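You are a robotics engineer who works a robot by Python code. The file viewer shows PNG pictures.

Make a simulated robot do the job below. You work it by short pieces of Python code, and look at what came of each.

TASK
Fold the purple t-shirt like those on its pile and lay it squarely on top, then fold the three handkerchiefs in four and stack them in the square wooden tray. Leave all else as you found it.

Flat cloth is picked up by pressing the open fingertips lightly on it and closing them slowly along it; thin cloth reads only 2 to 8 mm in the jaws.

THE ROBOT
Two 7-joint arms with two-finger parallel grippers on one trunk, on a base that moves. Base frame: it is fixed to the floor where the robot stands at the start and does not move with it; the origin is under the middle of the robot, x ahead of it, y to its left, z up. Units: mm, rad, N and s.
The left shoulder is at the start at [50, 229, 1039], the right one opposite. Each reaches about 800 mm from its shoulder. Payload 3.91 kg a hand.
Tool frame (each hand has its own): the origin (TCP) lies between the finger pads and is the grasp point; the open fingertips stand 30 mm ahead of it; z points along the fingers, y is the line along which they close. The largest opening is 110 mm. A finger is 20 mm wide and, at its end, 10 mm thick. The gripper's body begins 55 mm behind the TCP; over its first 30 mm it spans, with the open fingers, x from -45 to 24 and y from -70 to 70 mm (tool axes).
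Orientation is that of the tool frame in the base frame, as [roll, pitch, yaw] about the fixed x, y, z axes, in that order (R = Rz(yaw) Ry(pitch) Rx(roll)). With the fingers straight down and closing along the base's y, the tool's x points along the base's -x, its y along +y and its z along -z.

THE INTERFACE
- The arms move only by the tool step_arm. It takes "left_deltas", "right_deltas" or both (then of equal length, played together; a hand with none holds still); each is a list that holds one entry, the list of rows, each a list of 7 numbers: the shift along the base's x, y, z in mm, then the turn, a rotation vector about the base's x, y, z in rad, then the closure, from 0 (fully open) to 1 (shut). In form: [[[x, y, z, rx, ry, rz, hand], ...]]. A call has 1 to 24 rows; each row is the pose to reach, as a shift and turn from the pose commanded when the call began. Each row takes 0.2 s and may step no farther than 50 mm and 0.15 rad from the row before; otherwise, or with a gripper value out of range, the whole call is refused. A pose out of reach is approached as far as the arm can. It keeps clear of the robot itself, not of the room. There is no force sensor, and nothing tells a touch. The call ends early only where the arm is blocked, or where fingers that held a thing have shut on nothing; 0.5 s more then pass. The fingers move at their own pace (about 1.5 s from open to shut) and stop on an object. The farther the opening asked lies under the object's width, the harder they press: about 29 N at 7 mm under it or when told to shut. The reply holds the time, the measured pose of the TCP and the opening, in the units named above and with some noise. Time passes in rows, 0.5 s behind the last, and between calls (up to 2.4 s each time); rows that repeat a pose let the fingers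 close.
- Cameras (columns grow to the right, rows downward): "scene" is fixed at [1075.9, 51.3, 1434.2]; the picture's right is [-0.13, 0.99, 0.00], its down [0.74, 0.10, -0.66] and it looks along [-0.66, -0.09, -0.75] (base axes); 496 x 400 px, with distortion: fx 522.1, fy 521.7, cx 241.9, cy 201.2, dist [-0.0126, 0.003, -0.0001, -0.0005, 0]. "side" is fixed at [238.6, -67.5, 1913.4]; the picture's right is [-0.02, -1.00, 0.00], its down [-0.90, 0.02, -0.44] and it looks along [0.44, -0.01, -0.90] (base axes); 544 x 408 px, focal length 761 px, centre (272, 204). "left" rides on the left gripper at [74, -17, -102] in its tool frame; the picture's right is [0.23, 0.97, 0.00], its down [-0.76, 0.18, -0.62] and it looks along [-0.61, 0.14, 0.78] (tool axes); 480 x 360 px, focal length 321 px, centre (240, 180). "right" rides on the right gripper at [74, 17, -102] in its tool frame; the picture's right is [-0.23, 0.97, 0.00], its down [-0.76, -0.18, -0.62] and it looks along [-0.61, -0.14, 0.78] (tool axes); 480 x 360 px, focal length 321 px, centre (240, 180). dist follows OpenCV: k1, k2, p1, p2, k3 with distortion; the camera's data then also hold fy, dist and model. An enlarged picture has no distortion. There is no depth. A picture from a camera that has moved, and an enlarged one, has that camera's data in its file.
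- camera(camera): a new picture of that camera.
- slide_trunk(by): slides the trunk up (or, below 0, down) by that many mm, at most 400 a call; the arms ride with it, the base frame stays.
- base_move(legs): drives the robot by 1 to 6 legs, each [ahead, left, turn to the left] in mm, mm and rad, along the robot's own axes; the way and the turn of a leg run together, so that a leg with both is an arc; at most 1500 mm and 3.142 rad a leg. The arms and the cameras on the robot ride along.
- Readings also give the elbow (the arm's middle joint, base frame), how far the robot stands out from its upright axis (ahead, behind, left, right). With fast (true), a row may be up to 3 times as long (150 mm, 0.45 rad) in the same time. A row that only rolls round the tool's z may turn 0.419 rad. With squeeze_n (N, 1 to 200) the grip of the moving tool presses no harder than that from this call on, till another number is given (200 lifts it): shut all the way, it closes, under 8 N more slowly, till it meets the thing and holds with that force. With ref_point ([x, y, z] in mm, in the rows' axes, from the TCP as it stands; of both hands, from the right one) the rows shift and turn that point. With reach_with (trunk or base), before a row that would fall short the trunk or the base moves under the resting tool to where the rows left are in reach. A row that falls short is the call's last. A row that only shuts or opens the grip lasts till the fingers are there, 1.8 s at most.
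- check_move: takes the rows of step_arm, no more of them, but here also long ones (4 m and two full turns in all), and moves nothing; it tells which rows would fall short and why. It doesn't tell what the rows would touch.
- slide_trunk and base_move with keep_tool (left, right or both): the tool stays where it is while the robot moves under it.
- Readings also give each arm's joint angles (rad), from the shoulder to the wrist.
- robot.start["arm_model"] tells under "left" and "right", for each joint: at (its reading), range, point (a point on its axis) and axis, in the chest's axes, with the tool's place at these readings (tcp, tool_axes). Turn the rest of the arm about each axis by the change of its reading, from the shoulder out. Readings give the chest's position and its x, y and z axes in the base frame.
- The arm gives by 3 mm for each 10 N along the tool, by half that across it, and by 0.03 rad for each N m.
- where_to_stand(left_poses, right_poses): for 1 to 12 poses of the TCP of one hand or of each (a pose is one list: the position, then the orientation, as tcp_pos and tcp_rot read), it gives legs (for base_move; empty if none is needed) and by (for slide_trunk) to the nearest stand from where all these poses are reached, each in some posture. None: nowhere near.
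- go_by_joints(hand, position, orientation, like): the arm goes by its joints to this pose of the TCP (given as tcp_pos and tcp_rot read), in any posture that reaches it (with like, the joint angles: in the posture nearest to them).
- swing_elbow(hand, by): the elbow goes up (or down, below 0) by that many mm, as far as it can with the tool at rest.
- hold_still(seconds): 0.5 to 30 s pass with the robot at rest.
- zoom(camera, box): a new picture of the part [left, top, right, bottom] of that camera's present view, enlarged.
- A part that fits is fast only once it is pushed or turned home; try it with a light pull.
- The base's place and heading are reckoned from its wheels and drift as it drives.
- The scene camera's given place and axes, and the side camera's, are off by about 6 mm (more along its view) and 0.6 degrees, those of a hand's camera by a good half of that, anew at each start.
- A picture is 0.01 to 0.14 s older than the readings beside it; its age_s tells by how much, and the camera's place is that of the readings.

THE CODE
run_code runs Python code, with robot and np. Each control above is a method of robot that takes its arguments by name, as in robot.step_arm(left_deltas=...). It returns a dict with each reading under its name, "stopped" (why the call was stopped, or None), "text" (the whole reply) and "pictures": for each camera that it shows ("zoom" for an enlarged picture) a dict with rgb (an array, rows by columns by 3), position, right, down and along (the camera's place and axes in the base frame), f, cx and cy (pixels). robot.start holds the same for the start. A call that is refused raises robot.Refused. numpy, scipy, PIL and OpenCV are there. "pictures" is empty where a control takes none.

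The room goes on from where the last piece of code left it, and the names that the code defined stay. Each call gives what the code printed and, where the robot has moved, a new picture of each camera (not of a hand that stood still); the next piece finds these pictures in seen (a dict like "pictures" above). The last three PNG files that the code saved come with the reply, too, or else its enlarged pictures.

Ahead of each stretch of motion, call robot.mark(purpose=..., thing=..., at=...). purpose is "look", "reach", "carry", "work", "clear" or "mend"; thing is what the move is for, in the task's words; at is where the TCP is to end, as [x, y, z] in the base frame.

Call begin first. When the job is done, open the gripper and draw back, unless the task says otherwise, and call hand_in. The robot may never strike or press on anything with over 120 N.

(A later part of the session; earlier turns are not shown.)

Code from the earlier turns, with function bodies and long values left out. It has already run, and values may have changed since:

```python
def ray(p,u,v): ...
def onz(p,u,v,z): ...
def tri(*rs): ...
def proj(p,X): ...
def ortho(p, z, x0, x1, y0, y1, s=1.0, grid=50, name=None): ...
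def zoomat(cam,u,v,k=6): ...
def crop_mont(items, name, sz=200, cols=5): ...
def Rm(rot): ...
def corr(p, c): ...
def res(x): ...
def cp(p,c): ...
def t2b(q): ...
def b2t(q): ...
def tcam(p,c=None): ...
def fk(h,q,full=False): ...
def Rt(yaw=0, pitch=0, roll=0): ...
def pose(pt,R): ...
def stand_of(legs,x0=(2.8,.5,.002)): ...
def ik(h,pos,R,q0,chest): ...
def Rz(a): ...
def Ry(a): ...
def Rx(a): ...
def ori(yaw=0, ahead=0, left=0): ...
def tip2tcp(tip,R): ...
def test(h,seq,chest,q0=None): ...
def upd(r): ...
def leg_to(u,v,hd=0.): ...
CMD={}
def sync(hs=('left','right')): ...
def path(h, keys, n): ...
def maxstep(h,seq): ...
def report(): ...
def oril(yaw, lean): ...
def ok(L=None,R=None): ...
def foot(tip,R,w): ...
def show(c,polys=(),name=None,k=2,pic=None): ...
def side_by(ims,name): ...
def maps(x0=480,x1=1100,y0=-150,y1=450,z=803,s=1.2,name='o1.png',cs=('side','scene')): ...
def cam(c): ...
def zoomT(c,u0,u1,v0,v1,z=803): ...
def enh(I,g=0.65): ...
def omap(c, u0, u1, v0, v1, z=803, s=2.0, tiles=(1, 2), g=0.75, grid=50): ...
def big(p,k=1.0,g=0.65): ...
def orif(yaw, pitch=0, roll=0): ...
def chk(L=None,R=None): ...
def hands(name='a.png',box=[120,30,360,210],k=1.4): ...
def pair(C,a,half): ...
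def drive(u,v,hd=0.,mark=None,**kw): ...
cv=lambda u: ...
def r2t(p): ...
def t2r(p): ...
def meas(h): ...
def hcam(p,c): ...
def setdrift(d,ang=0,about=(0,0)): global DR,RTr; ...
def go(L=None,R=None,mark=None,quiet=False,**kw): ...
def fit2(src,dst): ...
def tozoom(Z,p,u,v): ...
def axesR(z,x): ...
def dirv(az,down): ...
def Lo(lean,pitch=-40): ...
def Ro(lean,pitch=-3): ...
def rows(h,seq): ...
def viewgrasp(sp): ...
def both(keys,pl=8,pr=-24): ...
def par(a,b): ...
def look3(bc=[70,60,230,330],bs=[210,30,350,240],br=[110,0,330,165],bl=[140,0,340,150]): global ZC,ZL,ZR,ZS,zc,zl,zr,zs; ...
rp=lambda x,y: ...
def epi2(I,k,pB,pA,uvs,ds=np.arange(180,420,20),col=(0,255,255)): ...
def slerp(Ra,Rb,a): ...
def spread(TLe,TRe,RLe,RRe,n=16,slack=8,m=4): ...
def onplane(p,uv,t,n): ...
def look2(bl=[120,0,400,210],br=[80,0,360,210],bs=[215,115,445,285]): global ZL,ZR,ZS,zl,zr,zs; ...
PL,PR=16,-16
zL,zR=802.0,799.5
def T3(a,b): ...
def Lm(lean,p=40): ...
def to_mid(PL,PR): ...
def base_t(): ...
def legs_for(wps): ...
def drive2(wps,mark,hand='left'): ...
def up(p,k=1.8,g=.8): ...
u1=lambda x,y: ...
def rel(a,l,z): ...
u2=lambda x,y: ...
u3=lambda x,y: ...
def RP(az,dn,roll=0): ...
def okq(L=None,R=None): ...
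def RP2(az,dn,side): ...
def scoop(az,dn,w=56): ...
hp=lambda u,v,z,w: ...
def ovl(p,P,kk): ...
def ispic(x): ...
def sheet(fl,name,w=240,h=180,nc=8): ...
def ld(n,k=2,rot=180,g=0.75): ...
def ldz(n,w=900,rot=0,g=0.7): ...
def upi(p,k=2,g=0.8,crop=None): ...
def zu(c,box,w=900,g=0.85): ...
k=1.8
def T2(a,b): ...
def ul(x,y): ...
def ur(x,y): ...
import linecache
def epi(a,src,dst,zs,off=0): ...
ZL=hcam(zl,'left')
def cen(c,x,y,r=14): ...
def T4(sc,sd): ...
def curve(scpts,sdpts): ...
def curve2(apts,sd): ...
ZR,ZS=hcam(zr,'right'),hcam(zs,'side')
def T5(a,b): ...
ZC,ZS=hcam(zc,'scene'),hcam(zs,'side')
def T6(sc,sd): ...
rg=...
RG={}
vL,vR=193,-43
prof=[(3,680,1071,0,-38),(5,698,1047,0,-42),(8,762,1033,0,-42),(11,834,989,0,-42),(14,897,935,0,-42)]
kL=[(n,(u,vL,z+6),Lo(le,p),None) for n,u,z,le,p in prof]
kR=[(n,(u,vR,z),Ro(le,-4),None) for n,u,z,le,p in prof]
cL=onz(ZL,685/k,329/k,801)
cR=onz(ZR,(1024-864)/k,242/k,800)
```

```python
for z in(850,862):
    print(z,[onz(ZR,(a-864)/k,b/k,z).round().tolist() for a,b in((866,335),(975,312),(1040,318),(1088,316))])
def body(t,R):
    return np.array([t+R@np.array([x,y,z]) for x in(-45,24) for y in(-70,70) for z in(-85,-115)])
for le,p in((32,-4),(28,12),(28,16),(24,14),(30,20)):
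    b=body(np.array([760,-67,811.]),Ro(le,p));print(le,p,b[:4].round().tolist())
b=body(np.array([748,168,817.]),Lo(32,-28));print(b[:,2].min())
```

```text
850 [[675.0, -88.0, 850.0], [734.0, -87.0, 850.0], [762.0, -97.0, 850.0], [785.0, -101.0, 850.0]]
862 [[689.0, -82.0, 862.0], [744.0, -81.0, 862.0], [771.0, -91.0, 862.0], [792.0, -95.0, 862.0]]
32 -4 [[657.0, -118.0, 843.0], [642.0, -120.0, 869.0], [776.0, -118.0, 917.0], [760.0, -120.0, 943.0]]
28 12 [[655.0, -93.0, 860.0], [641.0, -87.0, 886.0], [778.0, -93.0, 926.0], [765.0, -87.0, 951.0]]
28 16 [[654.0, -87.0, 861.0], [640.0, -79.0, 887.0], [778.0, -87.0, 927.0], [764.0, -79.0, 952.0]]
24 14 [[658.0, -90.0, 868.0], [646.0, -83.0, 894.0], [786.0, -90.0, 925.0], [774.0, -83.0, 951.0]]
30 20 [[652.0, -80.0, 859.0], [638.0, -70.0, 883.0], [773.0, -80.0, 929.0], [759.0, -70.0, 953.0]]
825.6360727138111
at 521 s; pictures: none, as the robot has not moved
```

```python
pR=[(3,903,900,2,0,-48),(6,870,903,10,6,-57),(9,825,884,19,14,-64),(12,785,849,25,20,-66),(14,768,825,26,20,-66)]
pL=[(3,901,907,2,-40,186),(6,866,911,11,-36,177),(9,817,891,22,-32,170),(12,774,853,29,-29,168),(14,757,830,31,-28,168)]
kL=[(n,(u,v,z),Lo(le,p),None) for n,u,z,le,p,v in pL];kR=[(n,(u,v,z),Ro(le,p),None) for n,u,z,le,p,v in pR]
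if ok(kL,kR):
    go(kL,kR,mark=('work','red handkerchief: first fold','right'))
    look2(bl=[60,0,420,270],br=[80,0,400,240],bs=[230,115,460,285])
    zc=robot.zoom(camera='scene',box=[0,230,260,400])['pictures']['zoom'];ZC=hcam(zc,'scene');big(zc,2.2).save('c.png')
```

```text
left tip [756.5 167.1 831.2] err [-0.5 -0.9  1.2] rot err 0.2 w 1.8 q [1.571, 1.408, -2.028, 2.044, 1.545, -0.464, 1.962]
right tip [768.  -66.5 824.6] err [-0.  -0.5 -0.4] rot err 0.2 w 1.8 q [1.58, -0.145, -1.96, 1.484, -1.925, 1.59, 0.216]
elbows [ 428.8  425.  1119. ] [ 674.8 -269.8 1123.1]
at 525 s; pictures: scene, right, left, side, a.png, b.png, c.png
```

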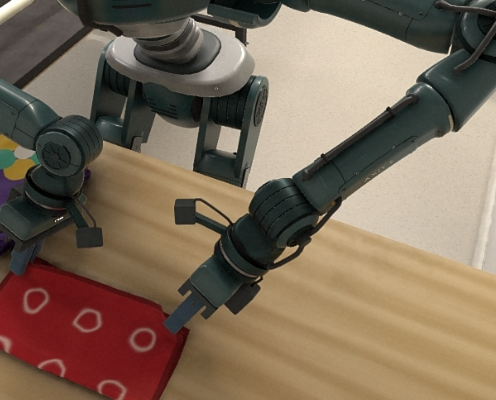

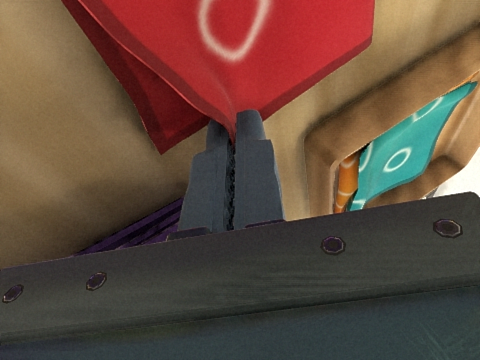

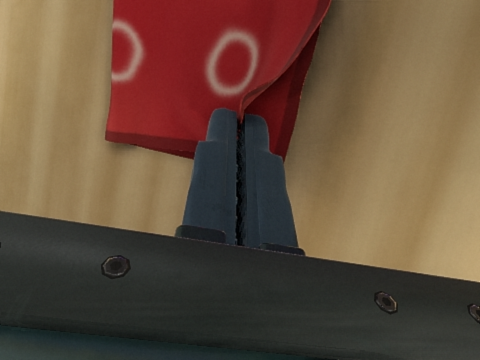

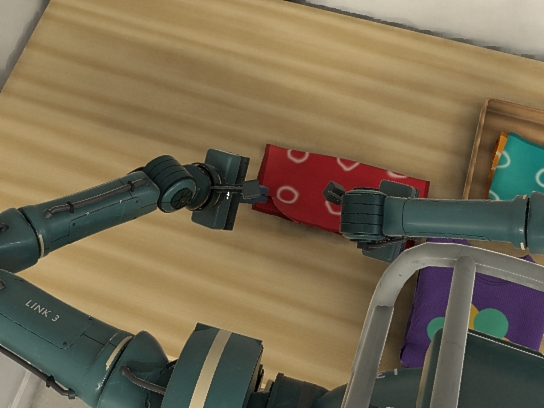

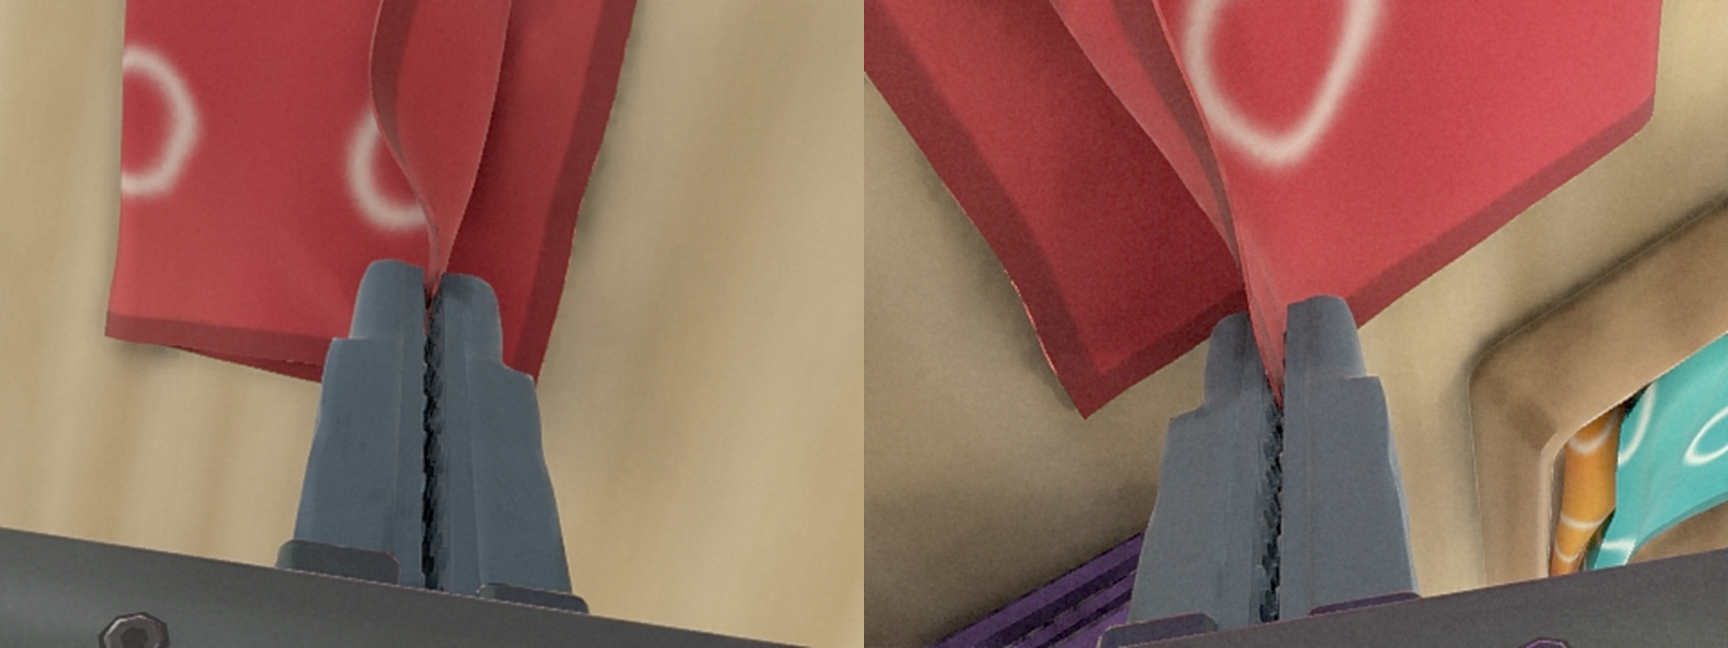

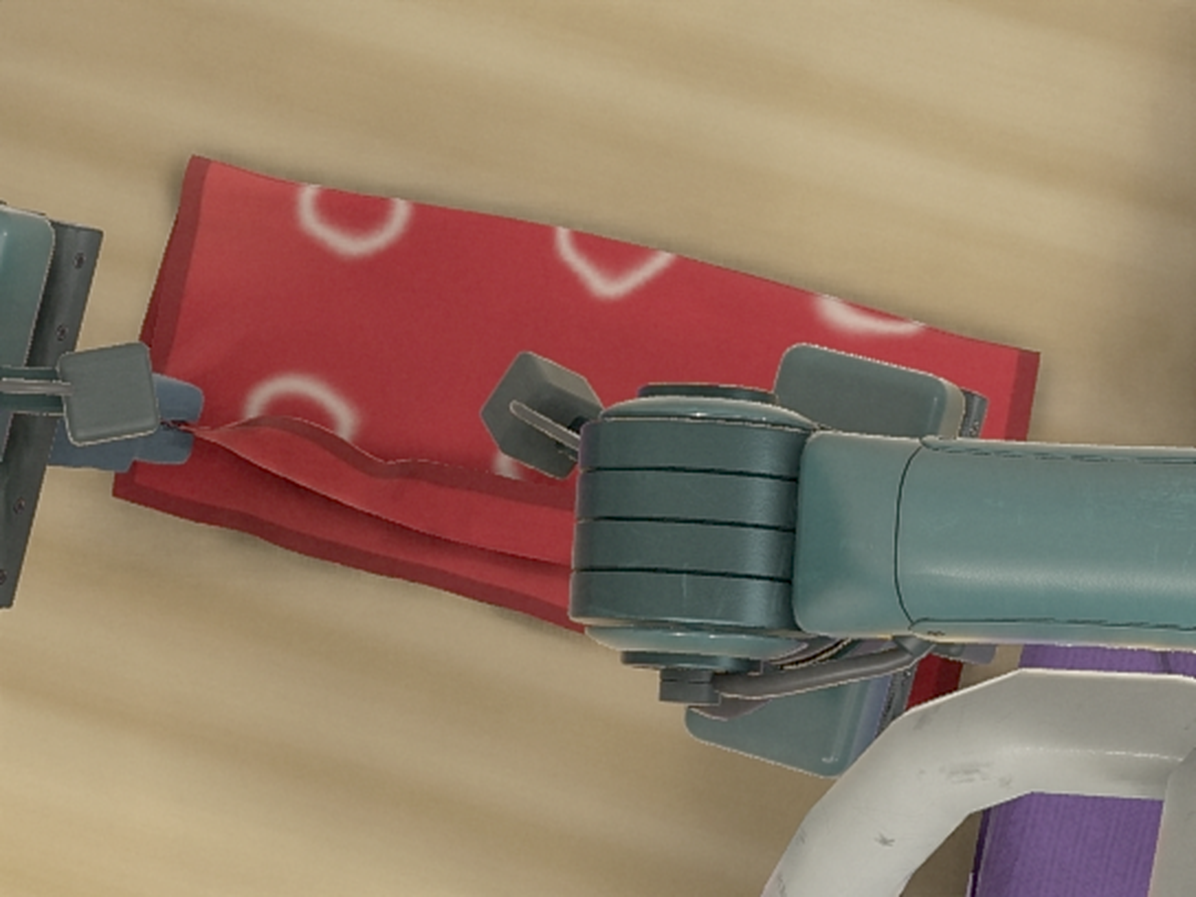

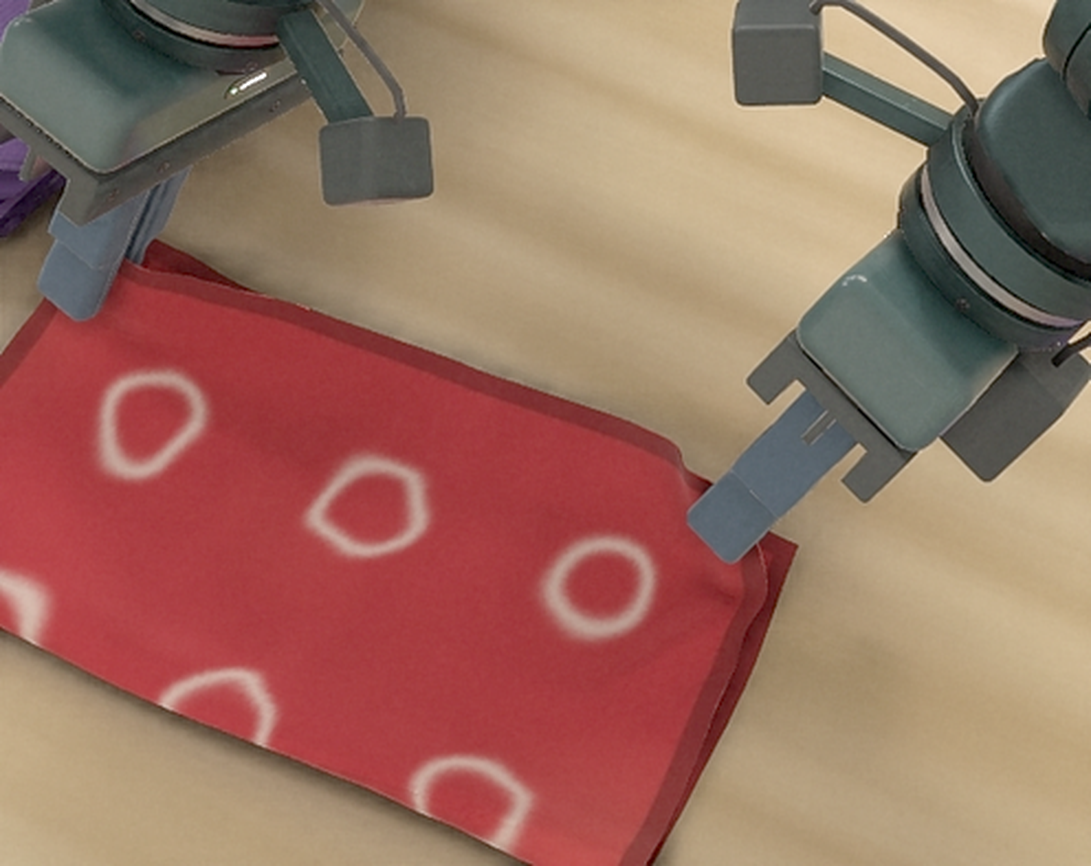

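```python
print('crease side',onz(ZS,191/2.2,157/2.2,808),onz(ZS,620/2.2,238/2.2,808),onz(ZS,1039/2.2,352/2.2,808),'BL',onz(ZS,113/2.2,495/2.2,801))
print('left cam crease',onz(ZL,105/k,336/k,808),'right cam: corner',onz(ZR,(1085-864)/k,420/k,800),'crease',onz(ZR,(1650-864)/k,122/k,806))
def T7(sc,sd): X,e=tri(ray(ZC,sc[0]/2.2,sc[1]/2.2),ray(ZS,sd[0]/2.2,sd[1]/2.2));return X.round(1),e
print('near-left ring',T7((598,587),(300,420)),'hem',T7((675,445),(280,417)),T7((600,410),(385,462)))
print('rings scene',[onz(ZC,a/2.2,b/2.2,806).round() for a,b in((598,587),(368,506),(150,422))])
```

```text
crease side [859.2 188.9 808. ] [869.7  51.  808. ] [867.8 -83.6 808. ] BL [741.7 178.8 801. ]
left cam crease [858.5 191.6 808. ] right cam: corner [731.7 -79.8 800. ] crease [867.2 -84.7 806. ]
near-left ring (array([781. , 130.7, 804.4]), [0.3, 0.3]) hem (array([752.8, 138.3, 852.1]), [8.6, 8.6]) (array([749.5, 106.6, 845.2]), [10.4, 10.4])
rings scene [array([781., 132., 806.]), array([788.,  51., 806.]), array([793., -32., 806.])]
at 525 s; pictures: none, as the robot has not moved
```

```python
kL=[(3,(753,170,817),Lo(31,-35),None)];kR=[(3,(761,-67,811),Ro(27,19),None)]
kL2=[(2,None,None,16),(6,(727,186,811),Lo(12,-20),18),(9,(714,200,865),Lo(8,-10),30)]
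kR2=[(2,None,None,16),(6,(733,-62,809),Ro(12,19),18),(9,(724,-48,872),Ro(8,10),30)]
for t_,R__ in((kR[0][1],kR[0][2]),(kR2[1][1],kR2[1][2])): print(body(np.array(t_,float),R__)[:2].round().tolist())
print(body(np.array(kL[0][1],float),kL[0][2])[:,2].min())
if ok(kL,kR): go(kL,kR,mark=('work','red handkerchief: first fold','right'),quiet=True);report()
if ok(kL2,kR2): go(kL2,kR2,mark=('clear','red handkerchief','right'))
omap('scene',700,900,-110,230,z=803,s=3,tiles=(1,1)).save('a.png');omap('side',700,900,-110,230,z=803,s=3,tiles=(1,1)).save('b.png')
```

```text
[[655.0, -82.0, 864.0], [643.0, -72.0, 889.0]]
[[645.0, -77.0, 887.0], [639.0, -67.0, 915.0]]
818.505820766859
left tip [752.8 169.7 817.9] err [-0.2 -0.3  0.9] rot err 0.1 w 1.8 q [1.471, 1.407, -1.991, 1.943, 2.012, -0.419, 1.457]
right tip [760.9 -67.2 810.3] err [-0.1 -0.2 -0.7] rot err 0.4 w 1.8 q [1.557, -0.141, -1.984, 1.513, -1.962, 1.567, 0.265]
left tip [714.  200.3 866. ] err [0.  0.3 1. ] rot err 0.2 w 29.6 q [1.815, 1.332, -2.014, 2.082, 1.56, -1.141, 2.274]
right tip [724.6 -48.3 872.2] err [ 0.6 -0.3  0.2] rot err 0.3 w 29.9 q [1.604, -0.024, -1.738, 1.557, -1.669, 1.585, 0.044]
elbows [ 451.3  419.5 1143.1] [ 680.8 -305.2 1136.1]
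at 530 s; pictures: scene, right, left, side, a.png, b.png
```

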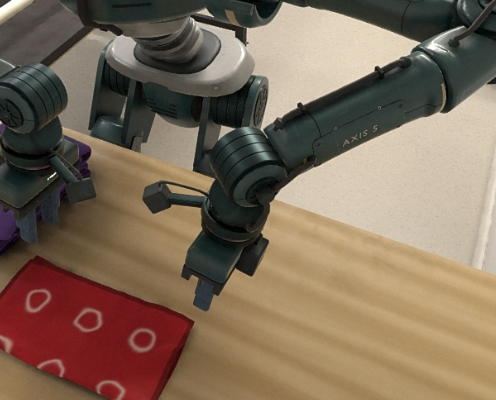

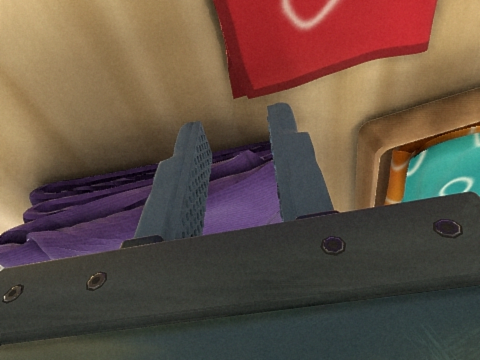

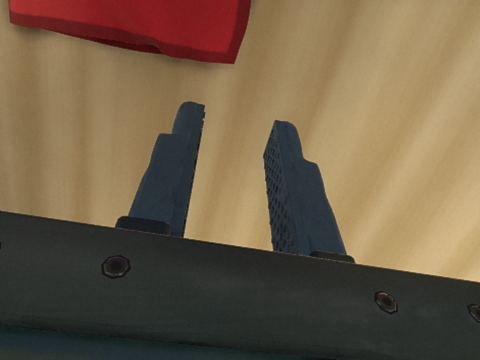

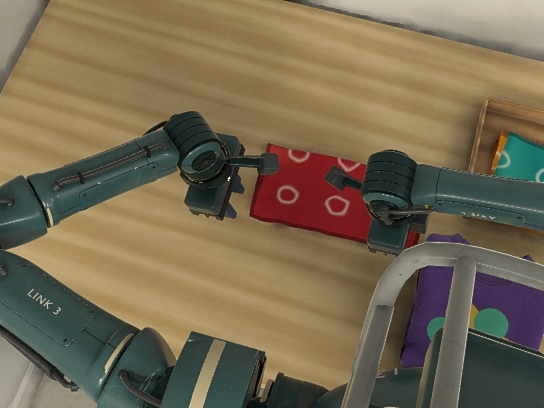

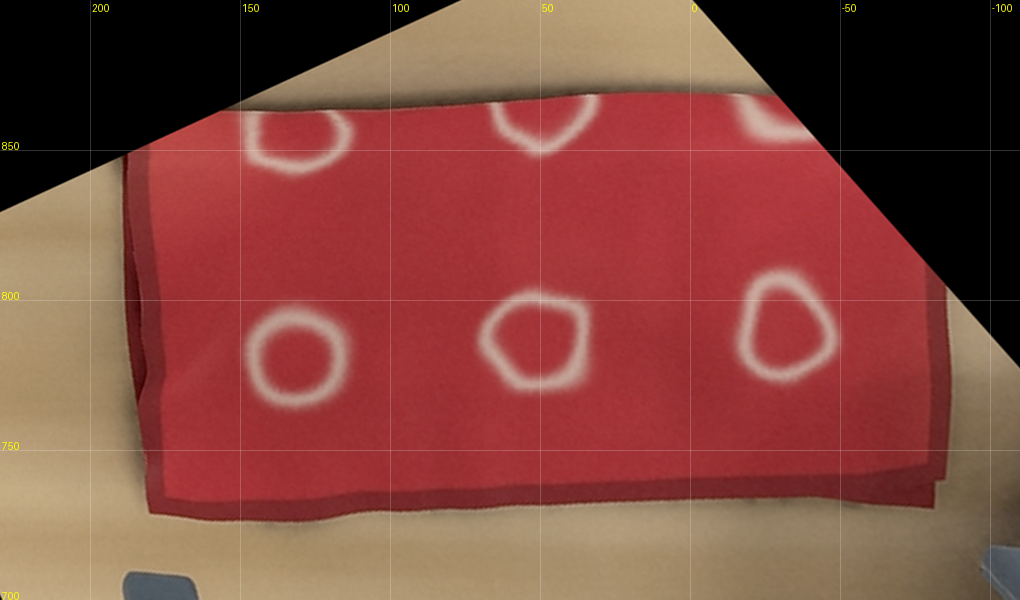

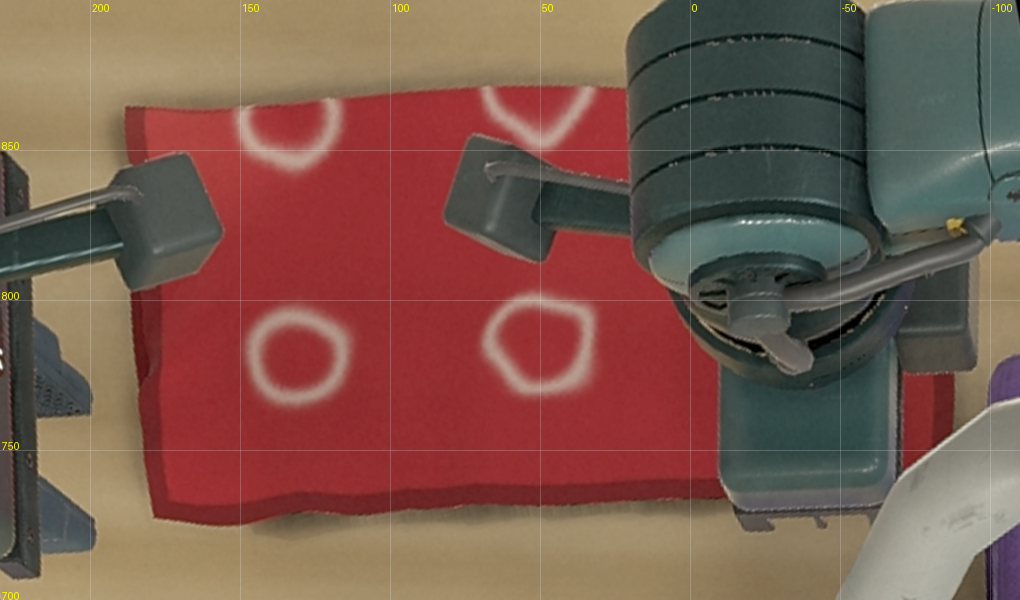

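```python
uL,uR,vm,a0=845,757,52,1.5
kL=[(11,(745,200,905),orif(5,8),40),(22,(805,160,905),orif(-85,12),50),(34,(uL,vm+5,840),orif(-180+a0,PL),56),(36,(uL,vm+1,818),None,None)]
kR=[(20,(720,-25,885),orif(-120,-14),40),(32,(uR-3,vm-8,845),orif(-180+a0,PR),56),(36,(uR,vm-1,818),None,None)]
good=ok(kL+[(38,(uL,vm+1,801),None,None)],kR+[(38,(uR,vm-1,799),None,None)])
if good:
    go(kL,kR,mark=('reach','red handkerchief: midline for the second fold','right'))
    side_by([enh(show(c,foot(CMD[c][0]*[1,1,0]+[0,0,803],CMD[c][1],56),k=1.8,pic=cam(c)),.8) for c in('left','right')],'a.png')
```

```text
left tip [844.9  53.1 818.8] err [-0.1  0.1  0.8] rot err 0.1 w 56.7 q [1.517, 0.344, -1.834, 1.005, 1.852, -1.532, -2.503]
right tip [757.8  51.  817.5] err [ 0.8  0.  -0.5] rot err 0.2 w 54.9 q [1.389, -0.22, -1.696, 1.265, -1.995, 1.422, 1.536]
elbows [ 660.7  211.6 1106.8] [ 662.5 -245.7 1072.2]
at 538 s; pictures: scene, right, left, side, a.png
```

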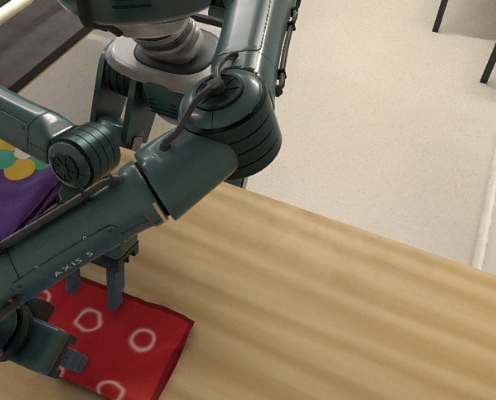

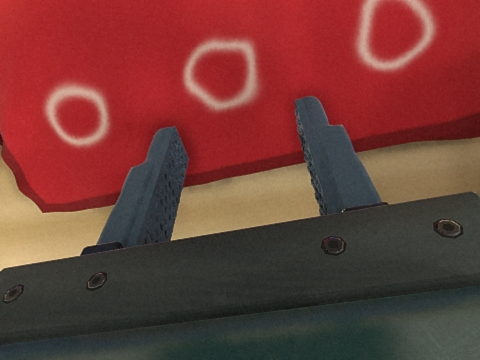

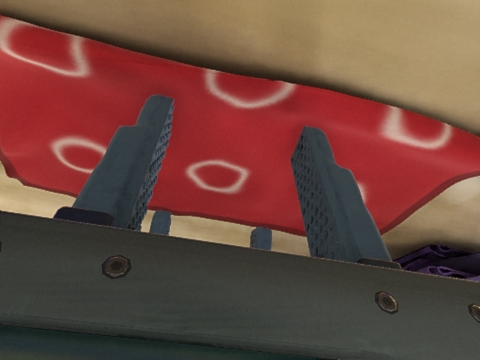

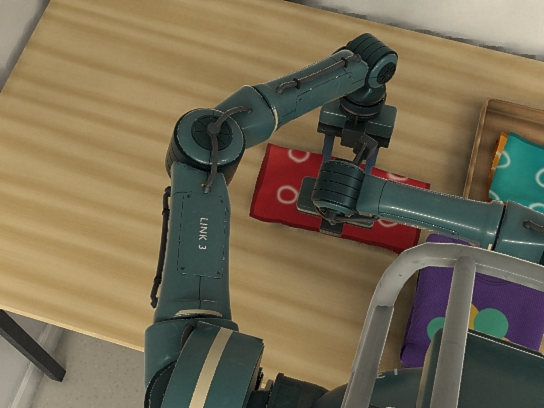

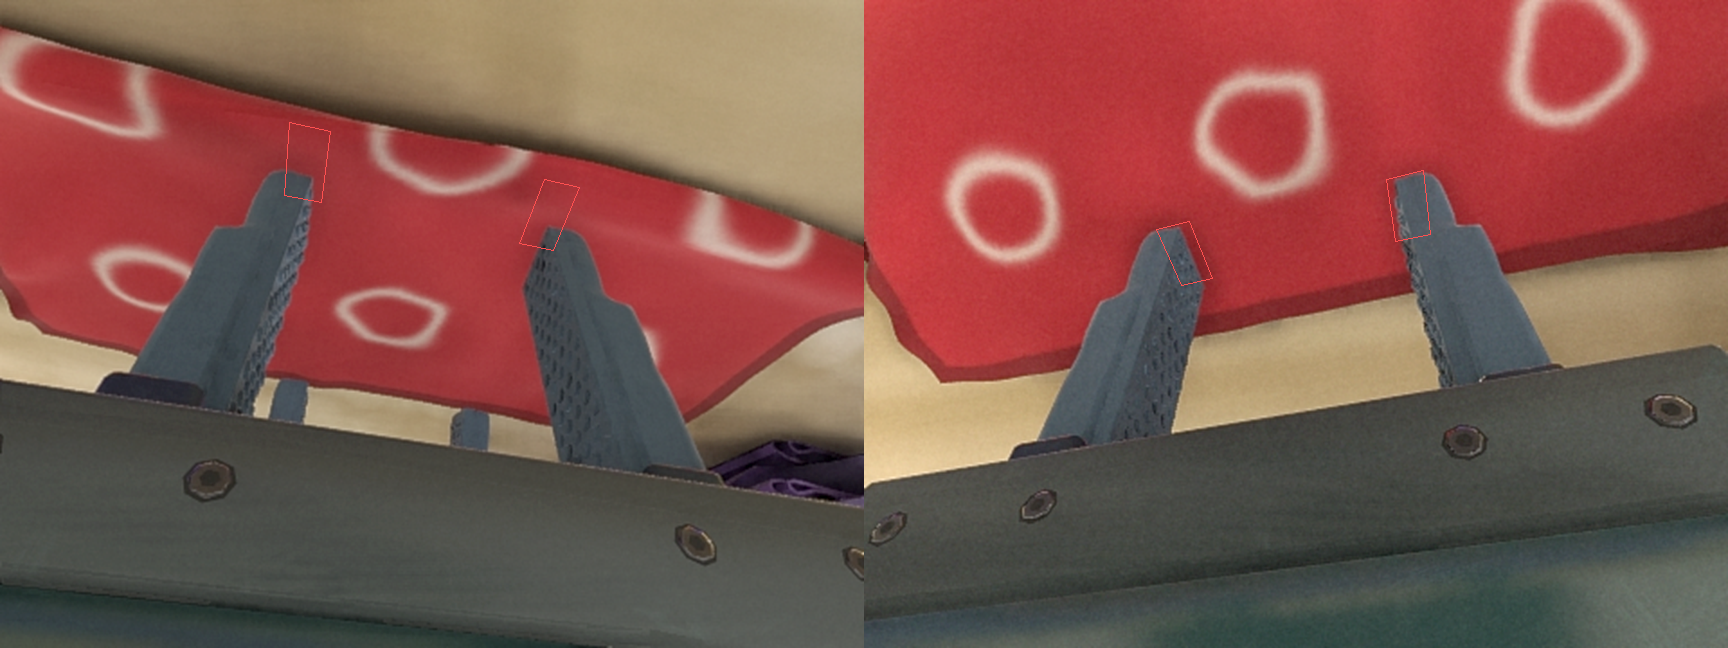

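```python
SL=hcam(seen['left'],'left');SR=hcam(seen['right'],'right')
a=onz(SR,(1262-864)/1.8,134/1.8,802);b=onz(SL,450/1.8,150/1.8,807);c=onz(SL,391/1.8,318/1.8,804);print(a,b,c)
vR_=a[1]-3.0;vL_=(b[1]+1+c[1]-1.5)/2;print(vR_,vL_,zL,zR)
kL=[(2,(uL,vL_,zL),None,56),(3,None,None,56),(8,None,None,14),(10,(uL,vL_,zL+2.5),None,0),(12,None,None,0)]
kR=[(2,(uR,vR_,zR),None,56),(3,None,None,56),(8,None,None,14),(10,(uR,vR_,zR+2.5),None,0),(12,None,None,0)]
if abs(vR_-vm)<6 and abs(vL_-vm)<6 and ok(kL,kR): go(kL,kR,mark=('work','red handkerchief: pinch the midline','right'))
hands();big(robot.zoom(camera='side',box=[455,100,544,235])['pictures']['zoom'],2).save('b.png')
```

```text
[784.9  54.3 802. ] [862.2  52.4 807. ] [786.5  52.7 804. ]
51.313093459092485 52.32125644389953 802.0 799.5
left tip [844.4  52.8 805.4] err [-0.6  0.5  0.9] rot err 0.4 w 2.6 q [1.487, 0.335, -1.827, 0.983, 1.836, -1.518, -2.517]
right tip [757.4  51.2 802.5] err [ 0.4 -0.1  0.5] rot err 0.3 w 2.9 q [1.365, -0.225, -1.721, 1.251, -2.018, 1.396, 1.536]
elbows [ 661.8  208.7 1098. ] [ 661.2 -245.4 1063.8]
at 543 s; pictures: scene, right, left, side, a.png, b.png
```

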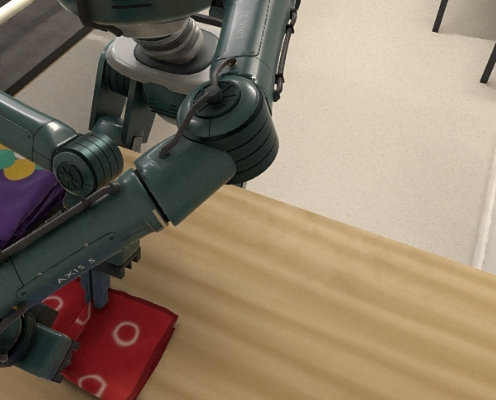

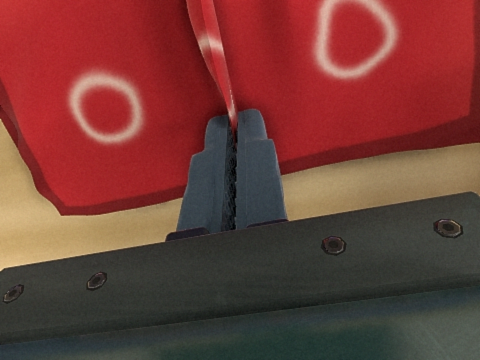

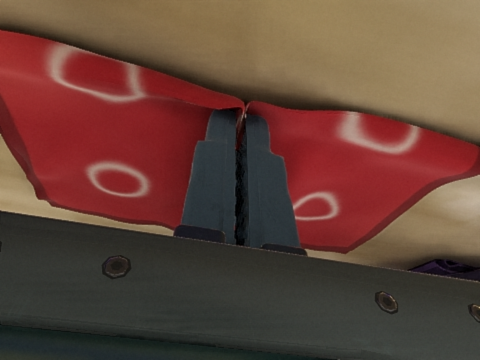

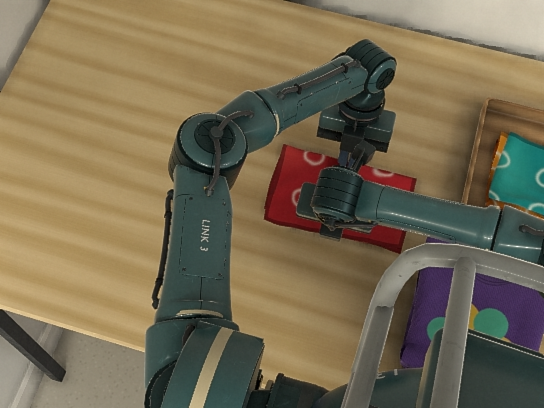

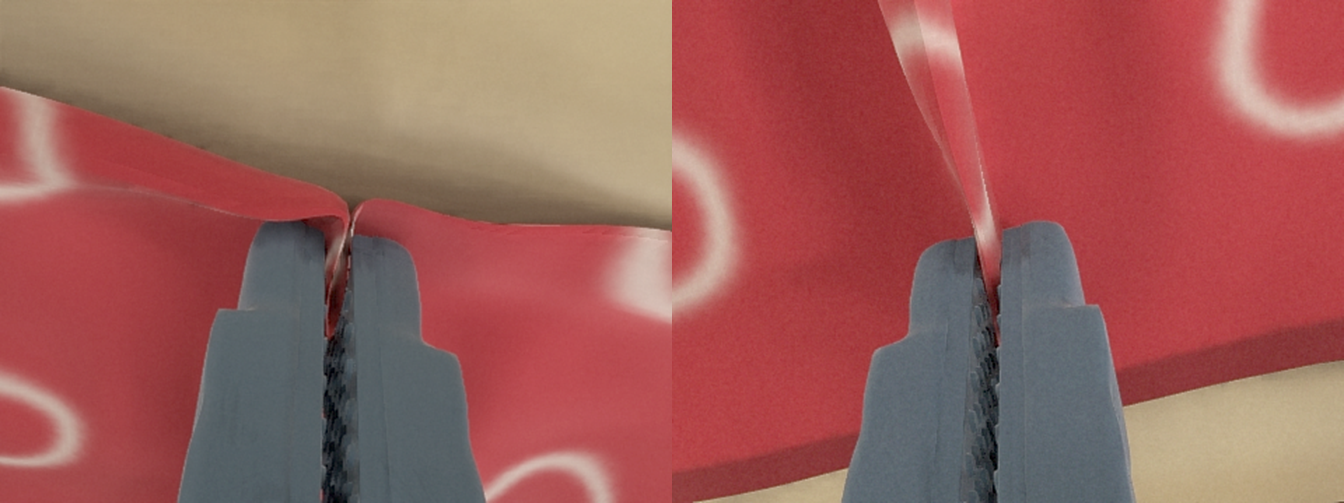

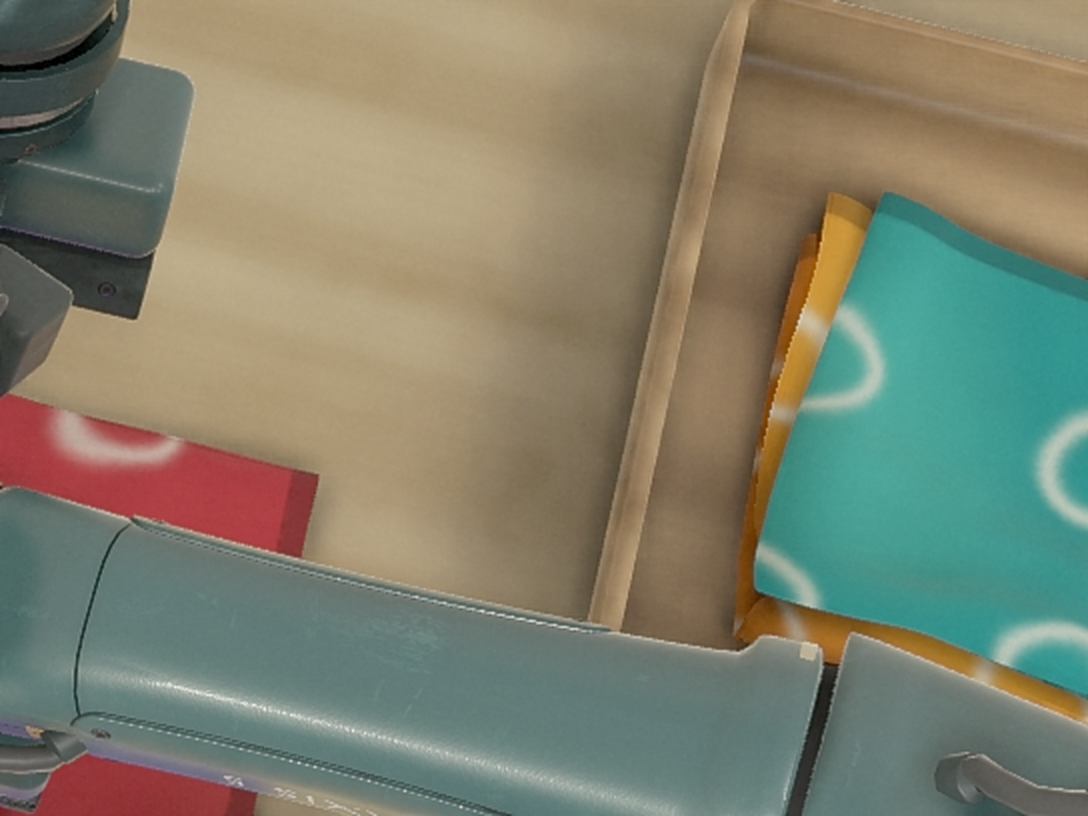

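```python
Cm=(CMD['left'][0]+CMD['right'][0])/2;HALF=43.3;vc=-244
k1=[(4,(Cm[0],Cm[1],860),a0,0),(8,(802,45,940),7,2),(12,(830,5,978),34,8),(17,(900,-100,988),62,22),(23,(1005,-222,983),86,38)]
for u0 in(1062,1054,1046,1038):
    k2=k1+[(26,(u0-6,vc+3,965),90,42),(28,(u0,vc,934),90,42)]
    kL,kR=both(k2,pl=PL,pr=PR);print(u0,okq(kL,kR))
kL,kR=both(k1,pl=PL,pr=PR)
if ok(kL,kR):
    go(kL,kR,mark=('carry','red handkerchief into the tray','right'))
    look2(bl=[60,0,420,270],br=[60,0,420,270],bs=[400,0,544,150])
```

```text
1062 (row 14: joint 2 at its end (1 is at the shoulder); short by 9.0 mm an
1054 ok
1046 ok
1038 ok
left tip [1006.9 -180.9  983.7] err [-1.1 -2.1  0.7] rot err 0.6 w 2.6 q [1.758, -0.038, -1.869, 0.878, 1.574, -0.836, -0.742]
right tip [1002.3 -263.8  983.8] err [0.3 1.4 0.8] rot err 0.4 w 2.6 q [1.595, 0.663, -1.548, 1.372, -1.805, 0.915, -0.801]
elbows [ 670.1   94.3 1179.1] [ 630.8 -508.  1135. ]
at 548 s; pictures: scene, right, left, side, a.png, b.png
```

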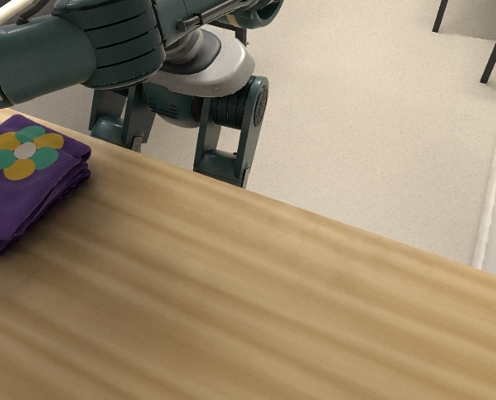

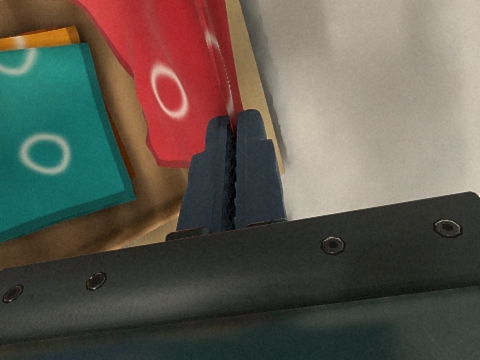

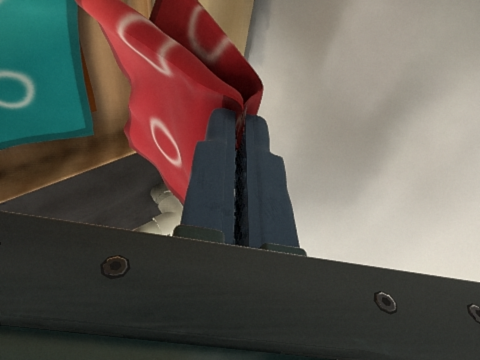

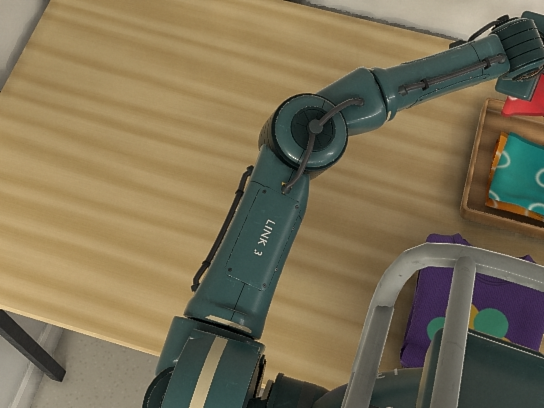

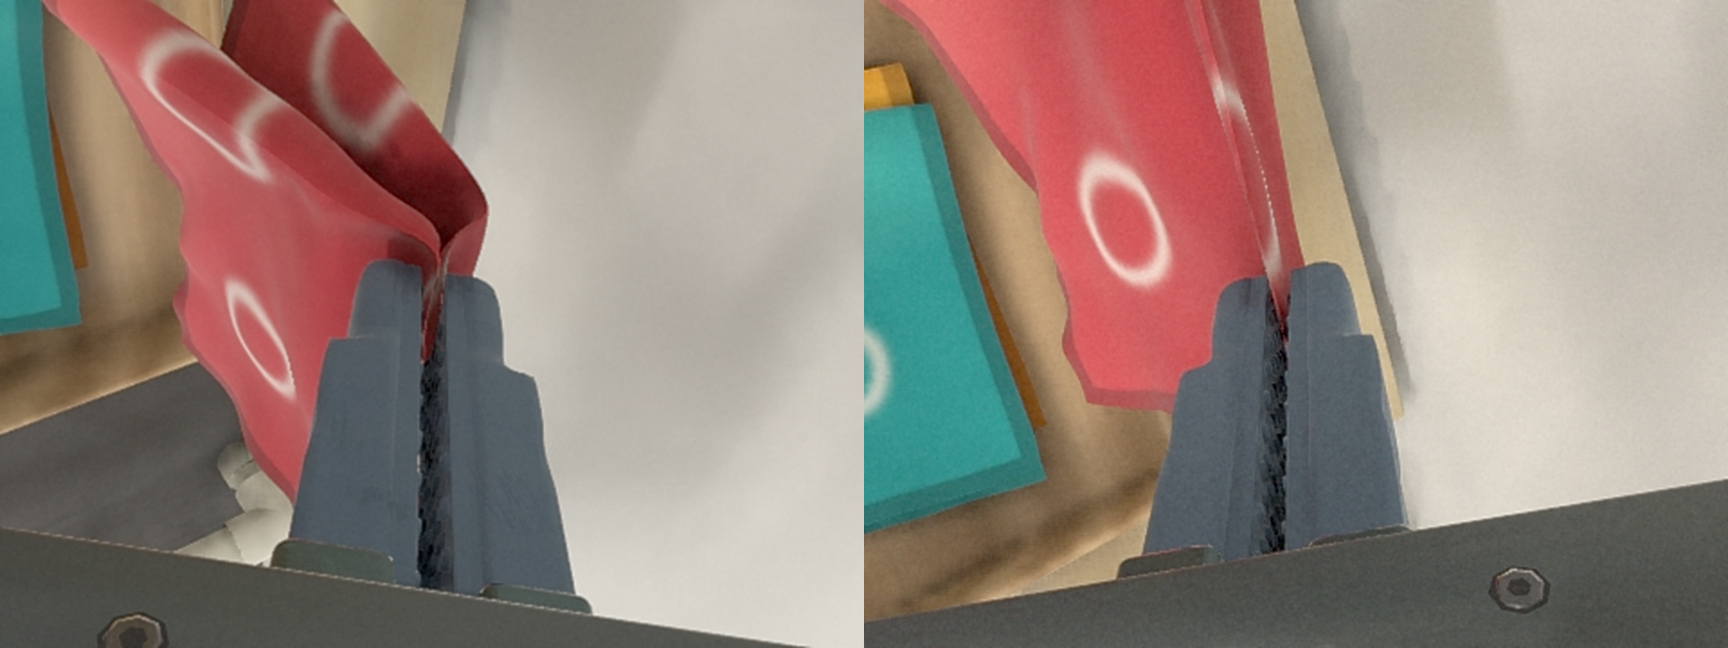

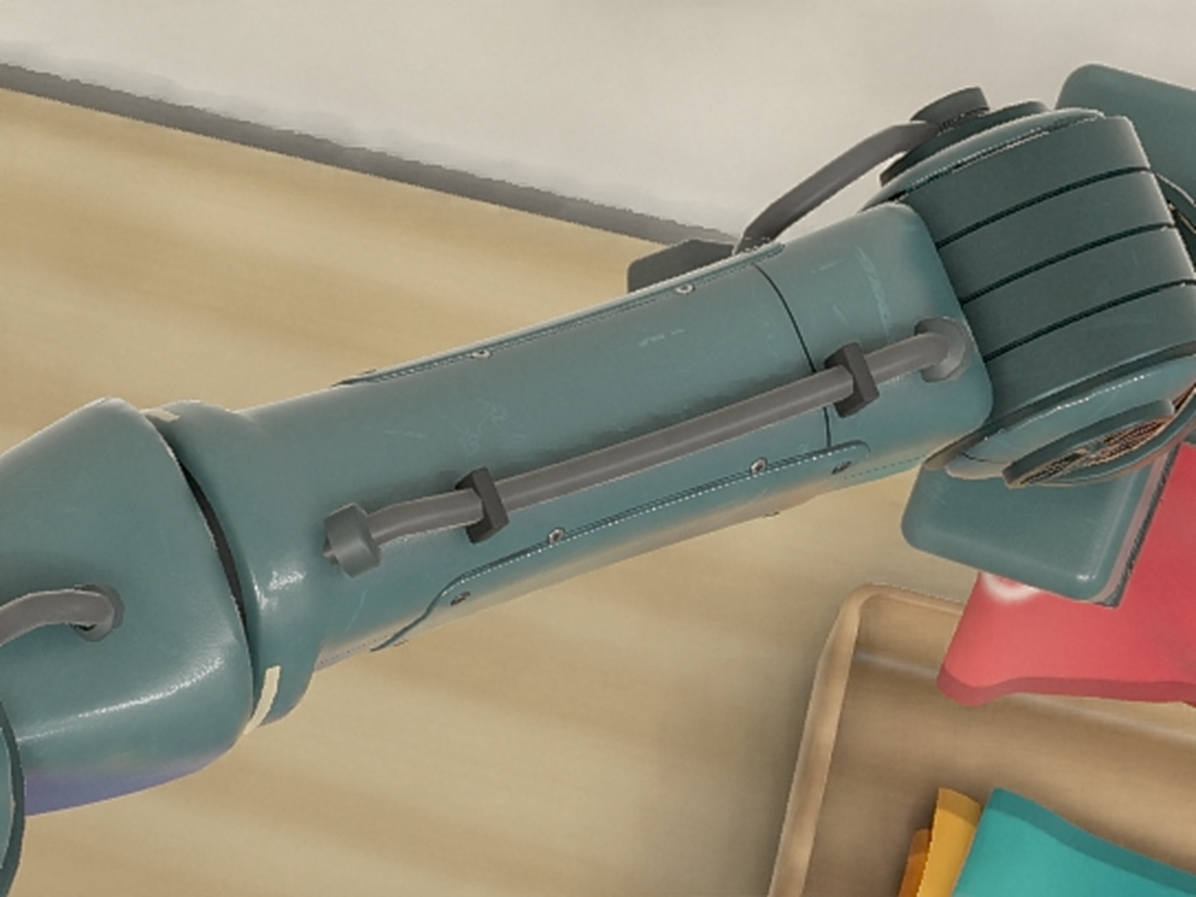

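```python
for z in(815,822):
    print(z,'teal far-left',onz(ZR,(932-864)/k,104/k,z),'far-right',onz(ZR,(1046-864)/k,478/k,z))
print('tri far-right',tri(ray(ZR,(1046-864)/k,478/k),ray(ZL,80/k,323/k)))
print('side far-left',onz(ZS,993/2.2,790/2.2,820))
print('red low right corner',tri(ray(ZR,(1087-864)/k,403/k),ray(ZL,187/k,345/k)))
for z in(870,880): print('splayed corner',onz(ZS,945/2.2,690/2.2,z),onz(ZL,45/k,2/k,z))
I=ld('%03d_right'%0,1,0) if 0 else None
S=hcam(cam('side'),'side');print('teal near-left',onz(S,485,208,818),'orange near-left',onz(S,483,216,812))
big(cam('right'),2,.8).save('a.png')
```

```text
815 teal far-left [ 992.  -188.7  815. ] far-right [ 974.8 -324.9  815. ]
822 teal far-left [ 990.5 -189.7  822. ] far-right [ 973.7 -322.7  822. ]
tri far-right (array([ 971.1, -321. ,  827. ]), [1.8, 1.8])
side far-left [ 989.3 -191.7  820. ]
red low right corner (array([ 988.5, -287.7,  882.5]), [4.0, 4.0])
splayed corner [ 982.4 -165.5  870. ] [ 977.9 -175.3  870. ]
splayed corner [ 975.3 -163.8  880. ] [ 975.8 -170.   880. ]
teal near-left [ 840.6 -175.7  818. ] orange near-left [ 829.1 -176.1  812. ]
at 550 s; pictures: a.png
```

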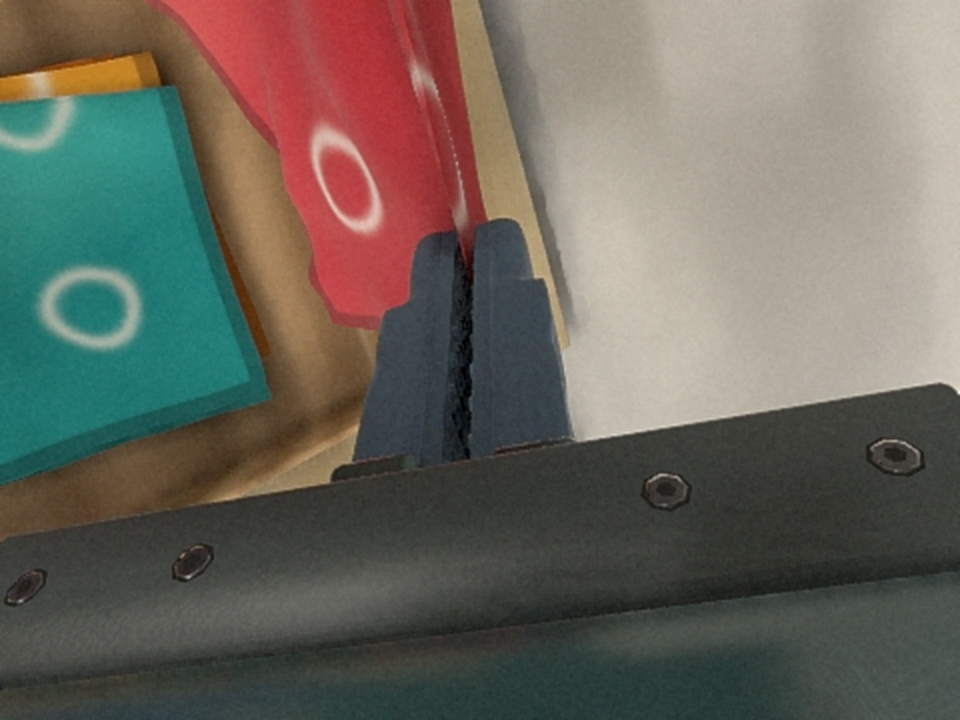

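```python
HALF=42.7;vc=-246
for le in(42,48,54):
    for u0,v0,a in((1072,-240,86),(1066,-240,86),(1060,-240,86),(1066,-232,84)):
        kL,kR=both([(3,(u0-6,v0+3,965),a,le),(5,(u0,v0,934),a,le)],pl=PL,pr=PR);print(le,u0,v0,a,okq(kL,kR))
```

```text
42 1072 -240 86 (row 3: the arm is stretched; short by 15.0 mm and 0.017 rad; no clear
42 1066 -240 86 (row 3: joint 2 at its end (1 is at the shoulder); short by 5.0 mm and
42 1060 -240 86 (row 4: the arm is stretched; short by 5.0 mm and 0.0 rad; no clear po
42 1066 -232 84 (row 3: joint 2 at its end (1 is at the shoulder); short by 4.0 mm and
48 1072 -240 86 (row 5: the arm is stretched; short by 8.0 mm and 0.0 rad; the last po
48 1066 -240 86 ok
48 1060 -240 86 ok
48 1066 -232 84 ok
54 1072 -240 86 ok
54 1066 -240 86 ok
54 1060 -240 86 ok
54 1066 -232 84 ok
at 550 s; pictures: scene, side
```

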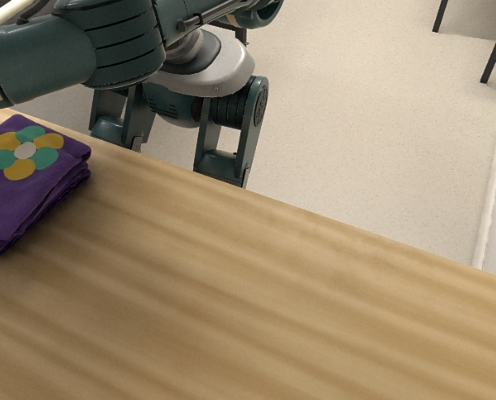

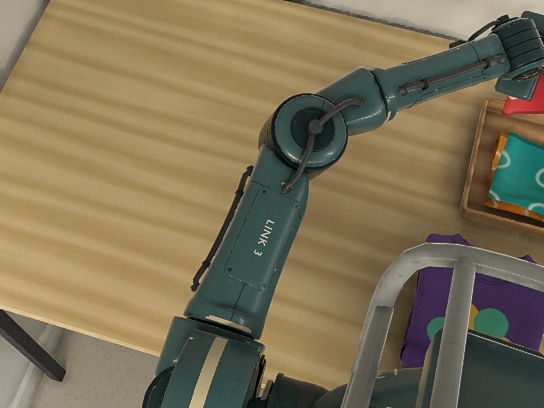

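```python
keys=[(3,(1063,-238,966),86,52),(5,(1070,-242,932),86,52),(7,(1042,-244,921),86,46),(9,(1000,vc,908),86,38),(11,(960,vc,888),86,31),(14,(912,vc,860),86.5,24)]
kL,kR=both(keys,pl=PL,pr=PR)
if ok(kL,kR):
    go(kL,kR,mark=('carry','red handkerchief into the tray','right'))
    look2(bl=[60,0,420,270],br=[60,0,420,270],bs=[440,80,544,240])
```

```text
left tip [ 913.8 -204.3  860.4] err [-0.8 -1.   0.4] rot err 0.5 w 2.6 q [1.628, -0.019, -1.937, 1.105, 1.534, -0.834, -0.496]
right tip [ 909.6 -287.9  860.7] err [0.2 0.7 0.7] rot err 0.4 w 2.6 q [1.452, 0.82, -1.639, 1.59, -1.773, 0.913, -0.735]
elbows [ 675.3  100.3 1138.9] [ 598.4 -547.3 1100.1]
at 553 s; pictures: scene, right, left, side, a.png, b.png
```

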